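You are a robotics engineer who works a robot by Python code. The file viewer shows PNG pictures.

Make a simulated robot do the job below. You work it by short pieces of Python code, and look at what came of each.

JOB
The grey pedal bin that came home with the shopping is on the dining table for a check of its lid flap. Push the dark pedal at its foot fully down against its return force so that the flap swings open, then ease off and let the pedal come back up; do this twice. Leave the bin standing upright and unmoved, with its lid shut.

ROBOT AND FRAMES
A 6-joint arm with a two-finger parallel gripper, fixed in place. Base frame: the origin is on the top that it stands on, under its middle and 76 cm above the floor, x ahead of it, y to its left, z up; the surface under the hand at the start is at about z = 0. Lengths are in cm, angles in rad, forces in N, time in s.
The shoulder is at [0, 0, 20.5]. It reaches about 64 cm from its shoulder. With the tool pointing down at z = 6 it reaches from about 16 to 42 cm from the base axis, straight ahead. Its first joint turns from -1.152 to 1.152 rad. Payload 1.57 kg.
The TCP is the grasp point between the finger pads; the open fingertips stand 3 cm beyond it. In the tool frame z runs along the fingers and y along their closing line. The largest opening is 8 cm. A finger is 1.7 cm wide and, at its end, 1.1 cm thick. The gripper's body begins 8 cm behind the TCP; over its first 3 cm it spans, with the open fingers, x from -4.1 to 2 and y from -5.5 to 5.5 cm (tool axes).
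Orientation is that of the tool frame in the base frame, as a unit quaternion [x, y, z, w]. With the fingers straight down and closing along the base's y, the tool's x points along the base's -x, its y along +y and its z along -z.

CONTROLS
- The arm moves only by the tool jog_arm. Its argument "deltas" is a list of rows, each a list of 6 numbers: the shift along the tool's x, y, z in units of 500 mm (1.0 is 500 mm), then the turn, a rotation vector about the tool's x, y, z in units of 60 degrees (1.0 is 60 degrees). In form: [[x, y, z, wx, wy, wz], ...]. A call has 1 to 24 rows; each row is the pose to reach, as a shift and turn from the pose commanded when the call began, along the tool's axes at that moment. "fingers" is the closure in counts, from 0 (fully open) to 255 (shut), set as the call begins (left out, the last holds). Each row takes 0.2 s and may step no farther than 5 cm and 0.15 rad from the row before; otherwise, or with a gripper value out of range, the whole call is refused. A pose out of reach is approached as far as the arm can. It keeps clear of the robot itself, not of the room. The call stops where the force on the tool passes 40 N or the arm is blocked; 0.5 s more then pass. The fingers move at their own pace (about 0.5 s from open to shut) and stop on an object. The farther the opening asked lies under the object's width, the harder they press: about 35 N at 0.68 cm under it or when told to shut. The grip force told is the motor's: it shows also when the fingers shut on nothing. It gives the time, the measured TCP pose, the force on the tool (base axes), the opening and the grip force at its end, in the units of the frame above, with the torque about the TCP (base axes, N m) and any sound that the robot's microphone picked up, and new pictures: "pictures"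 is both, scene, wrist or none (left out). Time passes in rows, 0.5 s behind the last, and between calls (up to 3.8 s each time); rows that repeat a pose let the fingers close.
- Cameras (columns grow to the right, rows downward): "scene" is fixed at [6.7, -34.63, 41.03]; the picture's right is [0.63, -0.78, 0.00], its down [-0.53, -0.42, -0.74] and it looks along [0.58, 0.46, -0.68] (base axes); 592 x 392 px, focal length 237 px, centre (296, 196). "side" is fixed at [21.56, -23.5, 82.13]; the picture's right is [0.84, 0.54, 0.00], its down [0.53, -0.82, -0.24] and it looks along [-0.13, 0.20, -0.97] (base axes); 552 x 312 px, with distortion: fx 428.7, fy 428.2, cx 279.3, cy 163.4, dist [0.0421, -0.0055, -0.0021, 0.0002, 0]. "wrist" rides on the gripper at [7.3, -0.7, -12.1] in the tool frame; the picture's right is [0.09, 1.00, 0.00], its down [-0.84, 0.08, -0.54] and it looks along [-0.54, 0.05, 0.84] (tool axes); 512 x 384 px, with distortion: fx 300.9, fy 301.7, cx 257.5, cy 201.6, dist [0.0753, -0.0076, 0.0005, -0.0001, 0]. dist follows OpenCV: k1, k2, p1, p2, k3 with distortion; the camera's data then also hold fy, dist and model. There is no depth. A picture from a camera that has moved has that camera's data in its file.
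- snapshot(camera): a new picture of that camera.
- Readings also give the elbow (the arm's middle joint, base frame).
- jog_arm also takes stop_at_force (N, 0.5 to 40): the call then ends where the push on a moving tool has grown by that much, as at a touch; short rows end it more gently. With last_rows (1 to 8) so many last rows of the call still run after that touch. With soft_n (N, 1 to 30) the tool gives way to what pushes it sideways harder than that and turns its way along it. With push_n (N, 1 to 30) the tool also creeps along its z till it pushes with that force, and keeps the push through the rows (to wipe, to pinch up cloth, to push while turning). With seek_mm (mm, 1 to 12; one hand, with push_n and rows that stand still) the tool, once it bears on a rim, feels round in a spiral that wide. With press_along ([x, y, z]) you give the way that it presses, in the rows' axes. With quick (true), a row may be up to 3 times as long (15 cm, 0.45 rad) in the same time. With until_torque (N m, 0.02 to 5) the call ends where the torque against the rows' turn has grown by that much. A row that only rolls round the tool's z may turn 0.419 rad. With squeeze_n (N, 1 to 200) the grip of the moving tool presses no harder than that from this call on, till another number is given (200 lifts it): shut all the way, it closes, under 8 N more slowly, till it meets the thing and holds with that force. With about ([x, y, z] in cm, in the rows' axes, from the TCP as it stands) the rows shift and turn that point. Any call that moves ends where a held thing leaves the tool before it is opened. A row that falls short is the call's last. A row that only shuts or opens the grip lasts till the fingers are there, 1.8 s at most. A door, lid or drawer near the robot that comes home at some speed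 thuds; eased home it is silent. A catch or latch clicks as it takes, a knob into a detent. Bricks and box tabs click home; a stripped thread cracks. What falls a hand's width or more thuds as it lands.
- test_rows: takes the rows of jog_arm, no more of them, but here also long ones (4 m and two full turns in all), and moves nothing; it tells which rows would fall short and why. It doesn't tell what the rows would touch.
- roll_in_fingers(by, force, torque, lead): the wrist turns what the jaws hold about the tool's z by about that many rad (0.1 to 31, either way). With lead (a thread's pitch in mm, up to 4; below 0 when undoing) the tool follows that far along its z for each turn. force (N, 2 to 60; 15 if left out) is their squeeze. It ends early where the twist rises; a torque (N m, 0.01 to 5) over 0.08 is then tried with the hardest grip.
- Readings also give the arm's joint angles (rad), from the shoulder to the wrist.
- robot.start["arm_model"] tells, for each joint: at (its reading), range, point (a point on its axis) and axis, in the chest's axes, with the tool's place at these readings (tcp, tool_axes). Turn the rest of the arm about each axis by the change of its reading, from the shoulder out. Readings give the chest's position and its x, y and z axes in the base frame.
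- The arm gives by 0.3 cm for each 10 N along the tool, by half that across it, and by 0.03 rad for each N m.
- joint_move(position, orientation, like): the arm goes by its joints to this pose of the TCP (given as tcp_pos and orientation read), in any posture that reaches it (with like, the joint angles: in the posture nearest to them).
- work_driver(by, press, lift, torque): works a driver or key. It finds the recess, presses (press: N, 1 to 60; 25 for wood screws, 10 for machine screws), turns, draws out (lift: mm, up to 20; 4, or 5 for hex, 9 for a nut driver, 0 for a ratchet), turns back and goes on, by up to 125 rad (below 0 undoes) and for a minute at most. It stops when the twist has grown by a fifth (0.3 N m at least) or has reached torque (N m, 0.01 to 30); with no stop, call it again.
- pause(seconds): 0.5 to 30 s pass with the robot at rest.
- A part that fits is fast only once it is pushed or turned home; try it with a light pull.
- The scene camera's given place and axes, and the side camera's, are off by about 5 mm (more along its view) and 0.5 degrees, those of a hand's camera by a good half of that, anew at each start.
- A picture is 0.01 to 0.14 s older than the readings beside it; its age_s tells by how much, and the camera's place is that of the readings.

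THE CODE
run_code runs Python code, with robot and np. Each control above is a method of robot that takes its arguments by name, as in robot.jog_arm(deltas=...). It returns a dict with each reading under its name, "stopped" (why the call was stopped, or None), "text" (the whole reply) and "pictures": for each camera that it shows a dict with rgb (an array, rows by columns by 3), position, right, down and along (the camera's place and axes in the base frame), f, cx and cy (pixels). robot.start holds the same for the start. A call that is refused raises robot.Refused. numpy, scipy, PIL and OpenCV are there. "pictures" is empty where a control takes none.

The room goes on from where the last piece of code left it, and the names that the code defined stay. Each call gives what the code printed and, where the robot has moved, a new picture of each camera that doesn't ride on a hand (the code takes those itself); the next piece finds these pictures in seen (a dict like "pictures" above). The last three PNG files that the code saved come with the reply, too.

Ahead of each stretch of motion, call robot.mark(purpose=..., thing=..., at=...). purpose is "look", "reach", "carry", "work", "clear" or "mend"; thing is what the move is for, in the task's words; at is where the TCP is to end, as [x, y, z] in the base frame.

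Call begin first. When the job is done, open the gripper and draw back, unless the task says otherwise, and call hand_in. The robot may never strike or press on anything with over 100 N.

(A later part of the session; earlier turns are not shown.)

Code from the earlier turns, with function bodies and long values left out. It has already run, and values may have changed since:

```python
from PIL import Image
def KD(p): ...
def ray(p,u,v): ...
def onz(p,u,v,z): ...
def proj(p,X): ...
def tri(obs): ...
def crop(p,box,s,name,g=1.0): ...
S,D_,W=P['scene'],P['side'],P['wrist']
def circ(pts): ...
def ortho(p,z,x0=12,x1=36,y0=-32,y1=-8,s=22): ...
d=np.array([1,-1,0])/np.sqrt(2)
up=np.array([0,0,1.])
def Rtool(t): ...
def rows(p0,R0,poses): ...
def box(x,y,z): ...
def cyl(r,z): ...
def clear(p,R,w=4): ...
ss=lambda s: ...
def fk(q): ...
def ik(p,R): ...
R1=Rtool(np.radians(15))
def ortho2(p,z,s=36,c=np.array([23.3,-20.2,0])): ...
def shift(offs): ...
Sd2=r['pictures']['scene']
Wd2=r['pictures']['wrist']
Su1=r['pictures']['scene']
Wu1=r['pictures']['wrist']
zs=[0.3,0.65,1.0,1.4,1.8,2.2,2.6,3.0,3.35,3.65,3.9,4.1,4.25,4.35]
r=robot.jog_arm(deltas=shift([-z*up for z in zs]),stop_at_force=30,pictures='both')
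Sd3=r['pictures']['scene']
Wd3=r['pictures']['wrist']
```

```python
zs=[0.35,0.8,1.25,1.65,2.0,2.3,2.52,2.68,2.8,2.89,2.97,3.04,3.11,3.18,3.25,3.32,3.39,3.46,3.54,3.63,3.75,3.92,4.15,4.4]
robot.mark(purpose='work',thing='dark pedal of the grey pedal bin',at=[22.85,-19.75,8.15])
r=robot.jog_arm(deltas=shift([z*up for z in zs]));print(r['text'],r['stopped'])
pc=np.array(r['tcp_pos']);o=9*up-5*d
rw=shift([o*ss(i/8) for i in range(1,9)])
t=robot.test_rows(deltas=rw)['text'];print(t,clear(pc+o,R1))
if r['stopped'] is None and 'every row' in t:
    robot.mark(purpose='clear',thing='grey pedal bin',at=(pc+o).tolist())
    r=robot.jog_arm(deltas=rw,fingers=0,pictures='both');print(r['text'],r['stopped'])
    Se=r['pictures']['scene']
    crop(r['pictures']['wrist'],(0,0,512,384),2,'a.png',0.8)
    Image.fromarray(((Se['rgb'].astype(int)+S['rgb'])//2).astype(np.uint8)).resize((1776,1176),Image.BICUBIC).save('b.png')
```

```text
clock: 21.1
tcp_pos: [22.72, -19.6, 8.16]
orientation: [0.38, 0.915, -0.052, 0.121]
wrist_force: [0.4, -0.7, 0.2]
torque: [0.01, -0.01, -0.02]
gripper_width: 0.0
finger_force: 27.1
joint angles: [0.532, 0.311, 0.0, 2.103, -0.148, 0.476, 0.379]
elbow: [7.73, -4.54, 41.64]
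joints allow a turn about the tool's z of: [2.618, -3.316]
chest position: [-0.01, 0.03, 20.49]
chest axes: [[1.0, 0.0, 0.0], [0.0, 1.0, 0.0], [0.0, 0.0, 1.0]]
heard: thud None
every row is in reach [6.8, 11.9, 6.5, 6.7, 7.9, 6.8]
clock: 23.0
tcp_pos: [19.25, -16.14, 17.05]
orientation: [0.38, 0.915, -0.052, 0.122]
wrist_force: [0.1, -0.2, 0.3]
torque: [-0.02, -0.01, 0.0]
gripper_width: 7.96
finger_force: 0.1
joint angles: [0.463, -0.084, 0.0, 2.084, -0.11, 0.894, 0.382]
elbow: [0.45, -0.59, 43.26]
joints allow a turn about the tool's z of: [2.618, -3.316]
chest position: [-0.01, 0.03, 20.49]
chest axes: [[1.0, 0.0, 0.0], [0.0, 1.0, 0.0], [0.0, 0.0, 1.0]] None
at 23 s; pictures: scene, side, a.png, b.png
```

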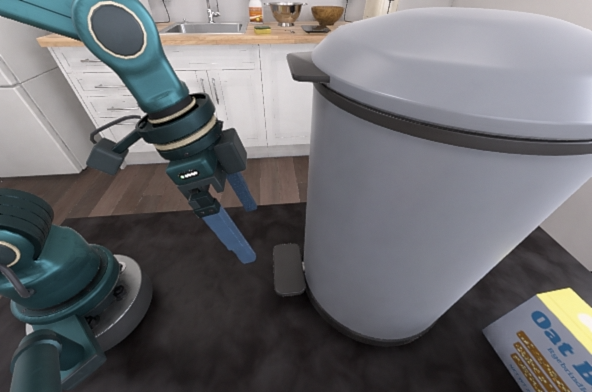

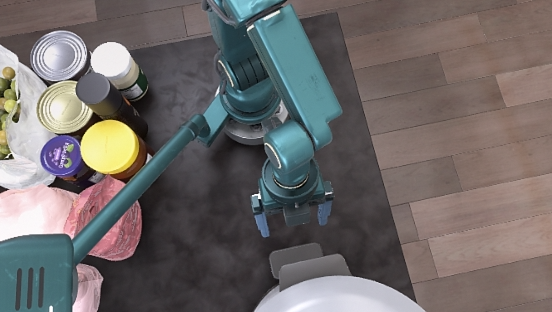

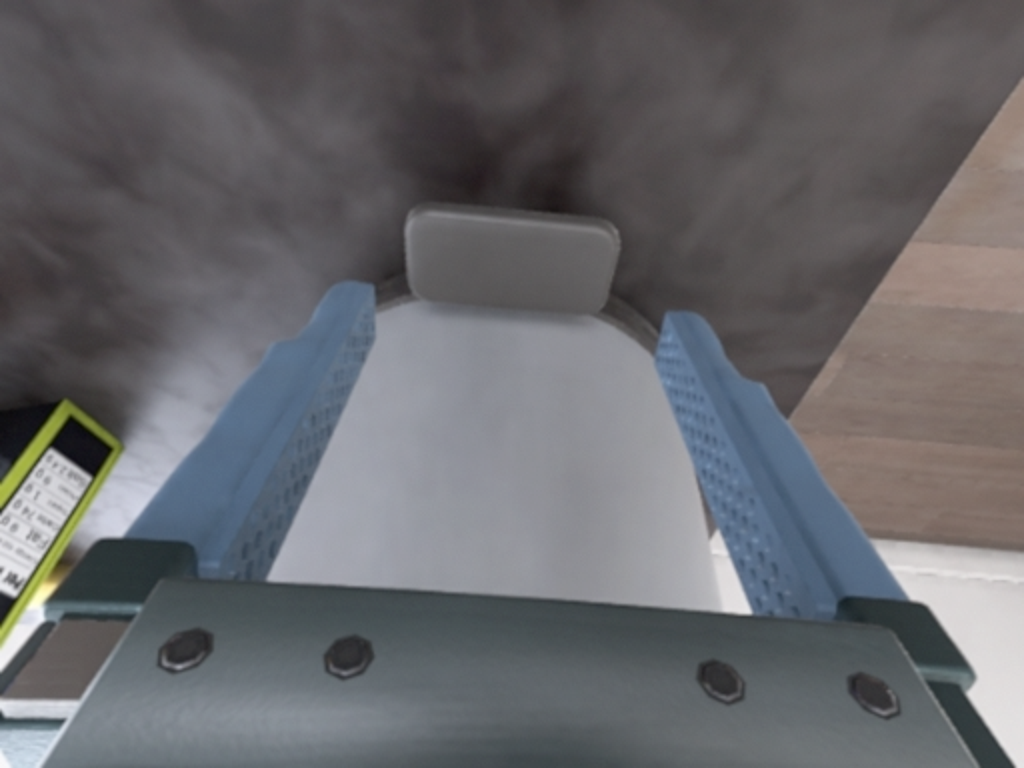

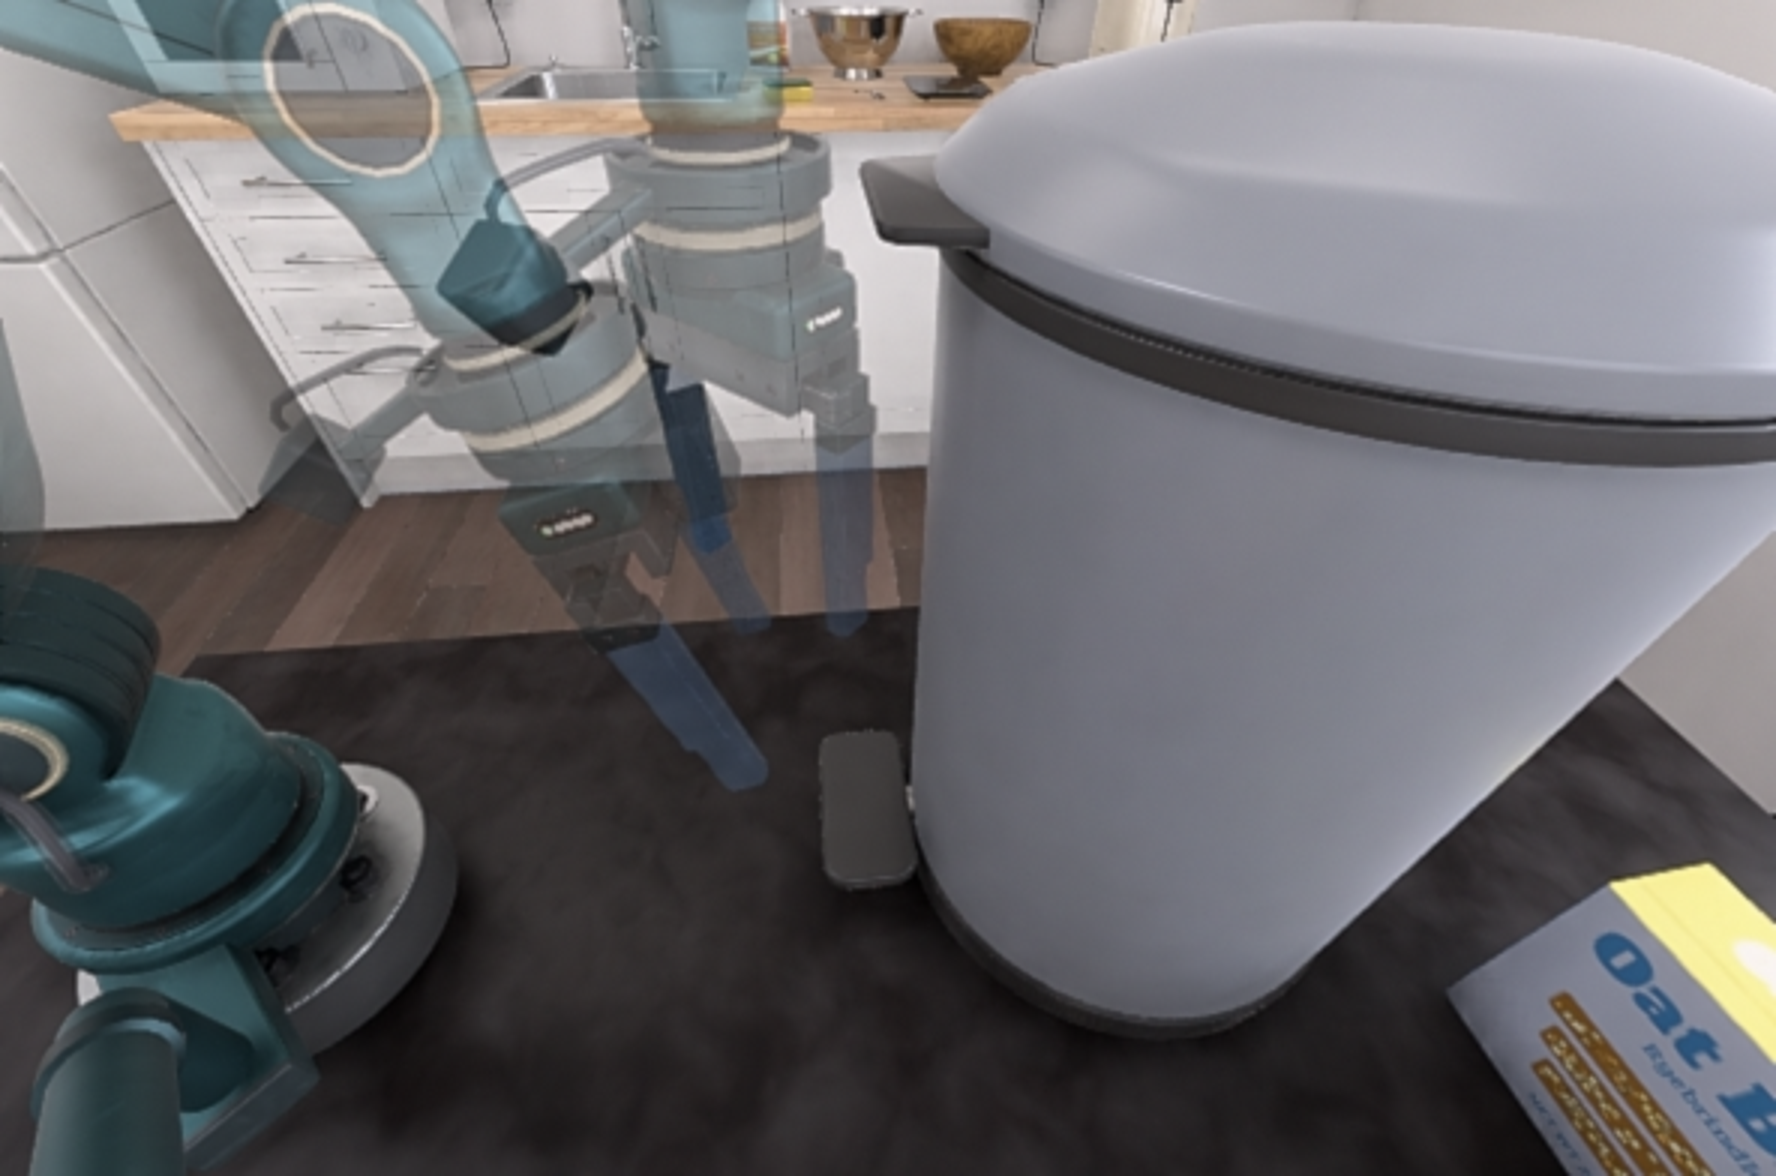

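Request:
hand_in()

```text
Handed in.
```

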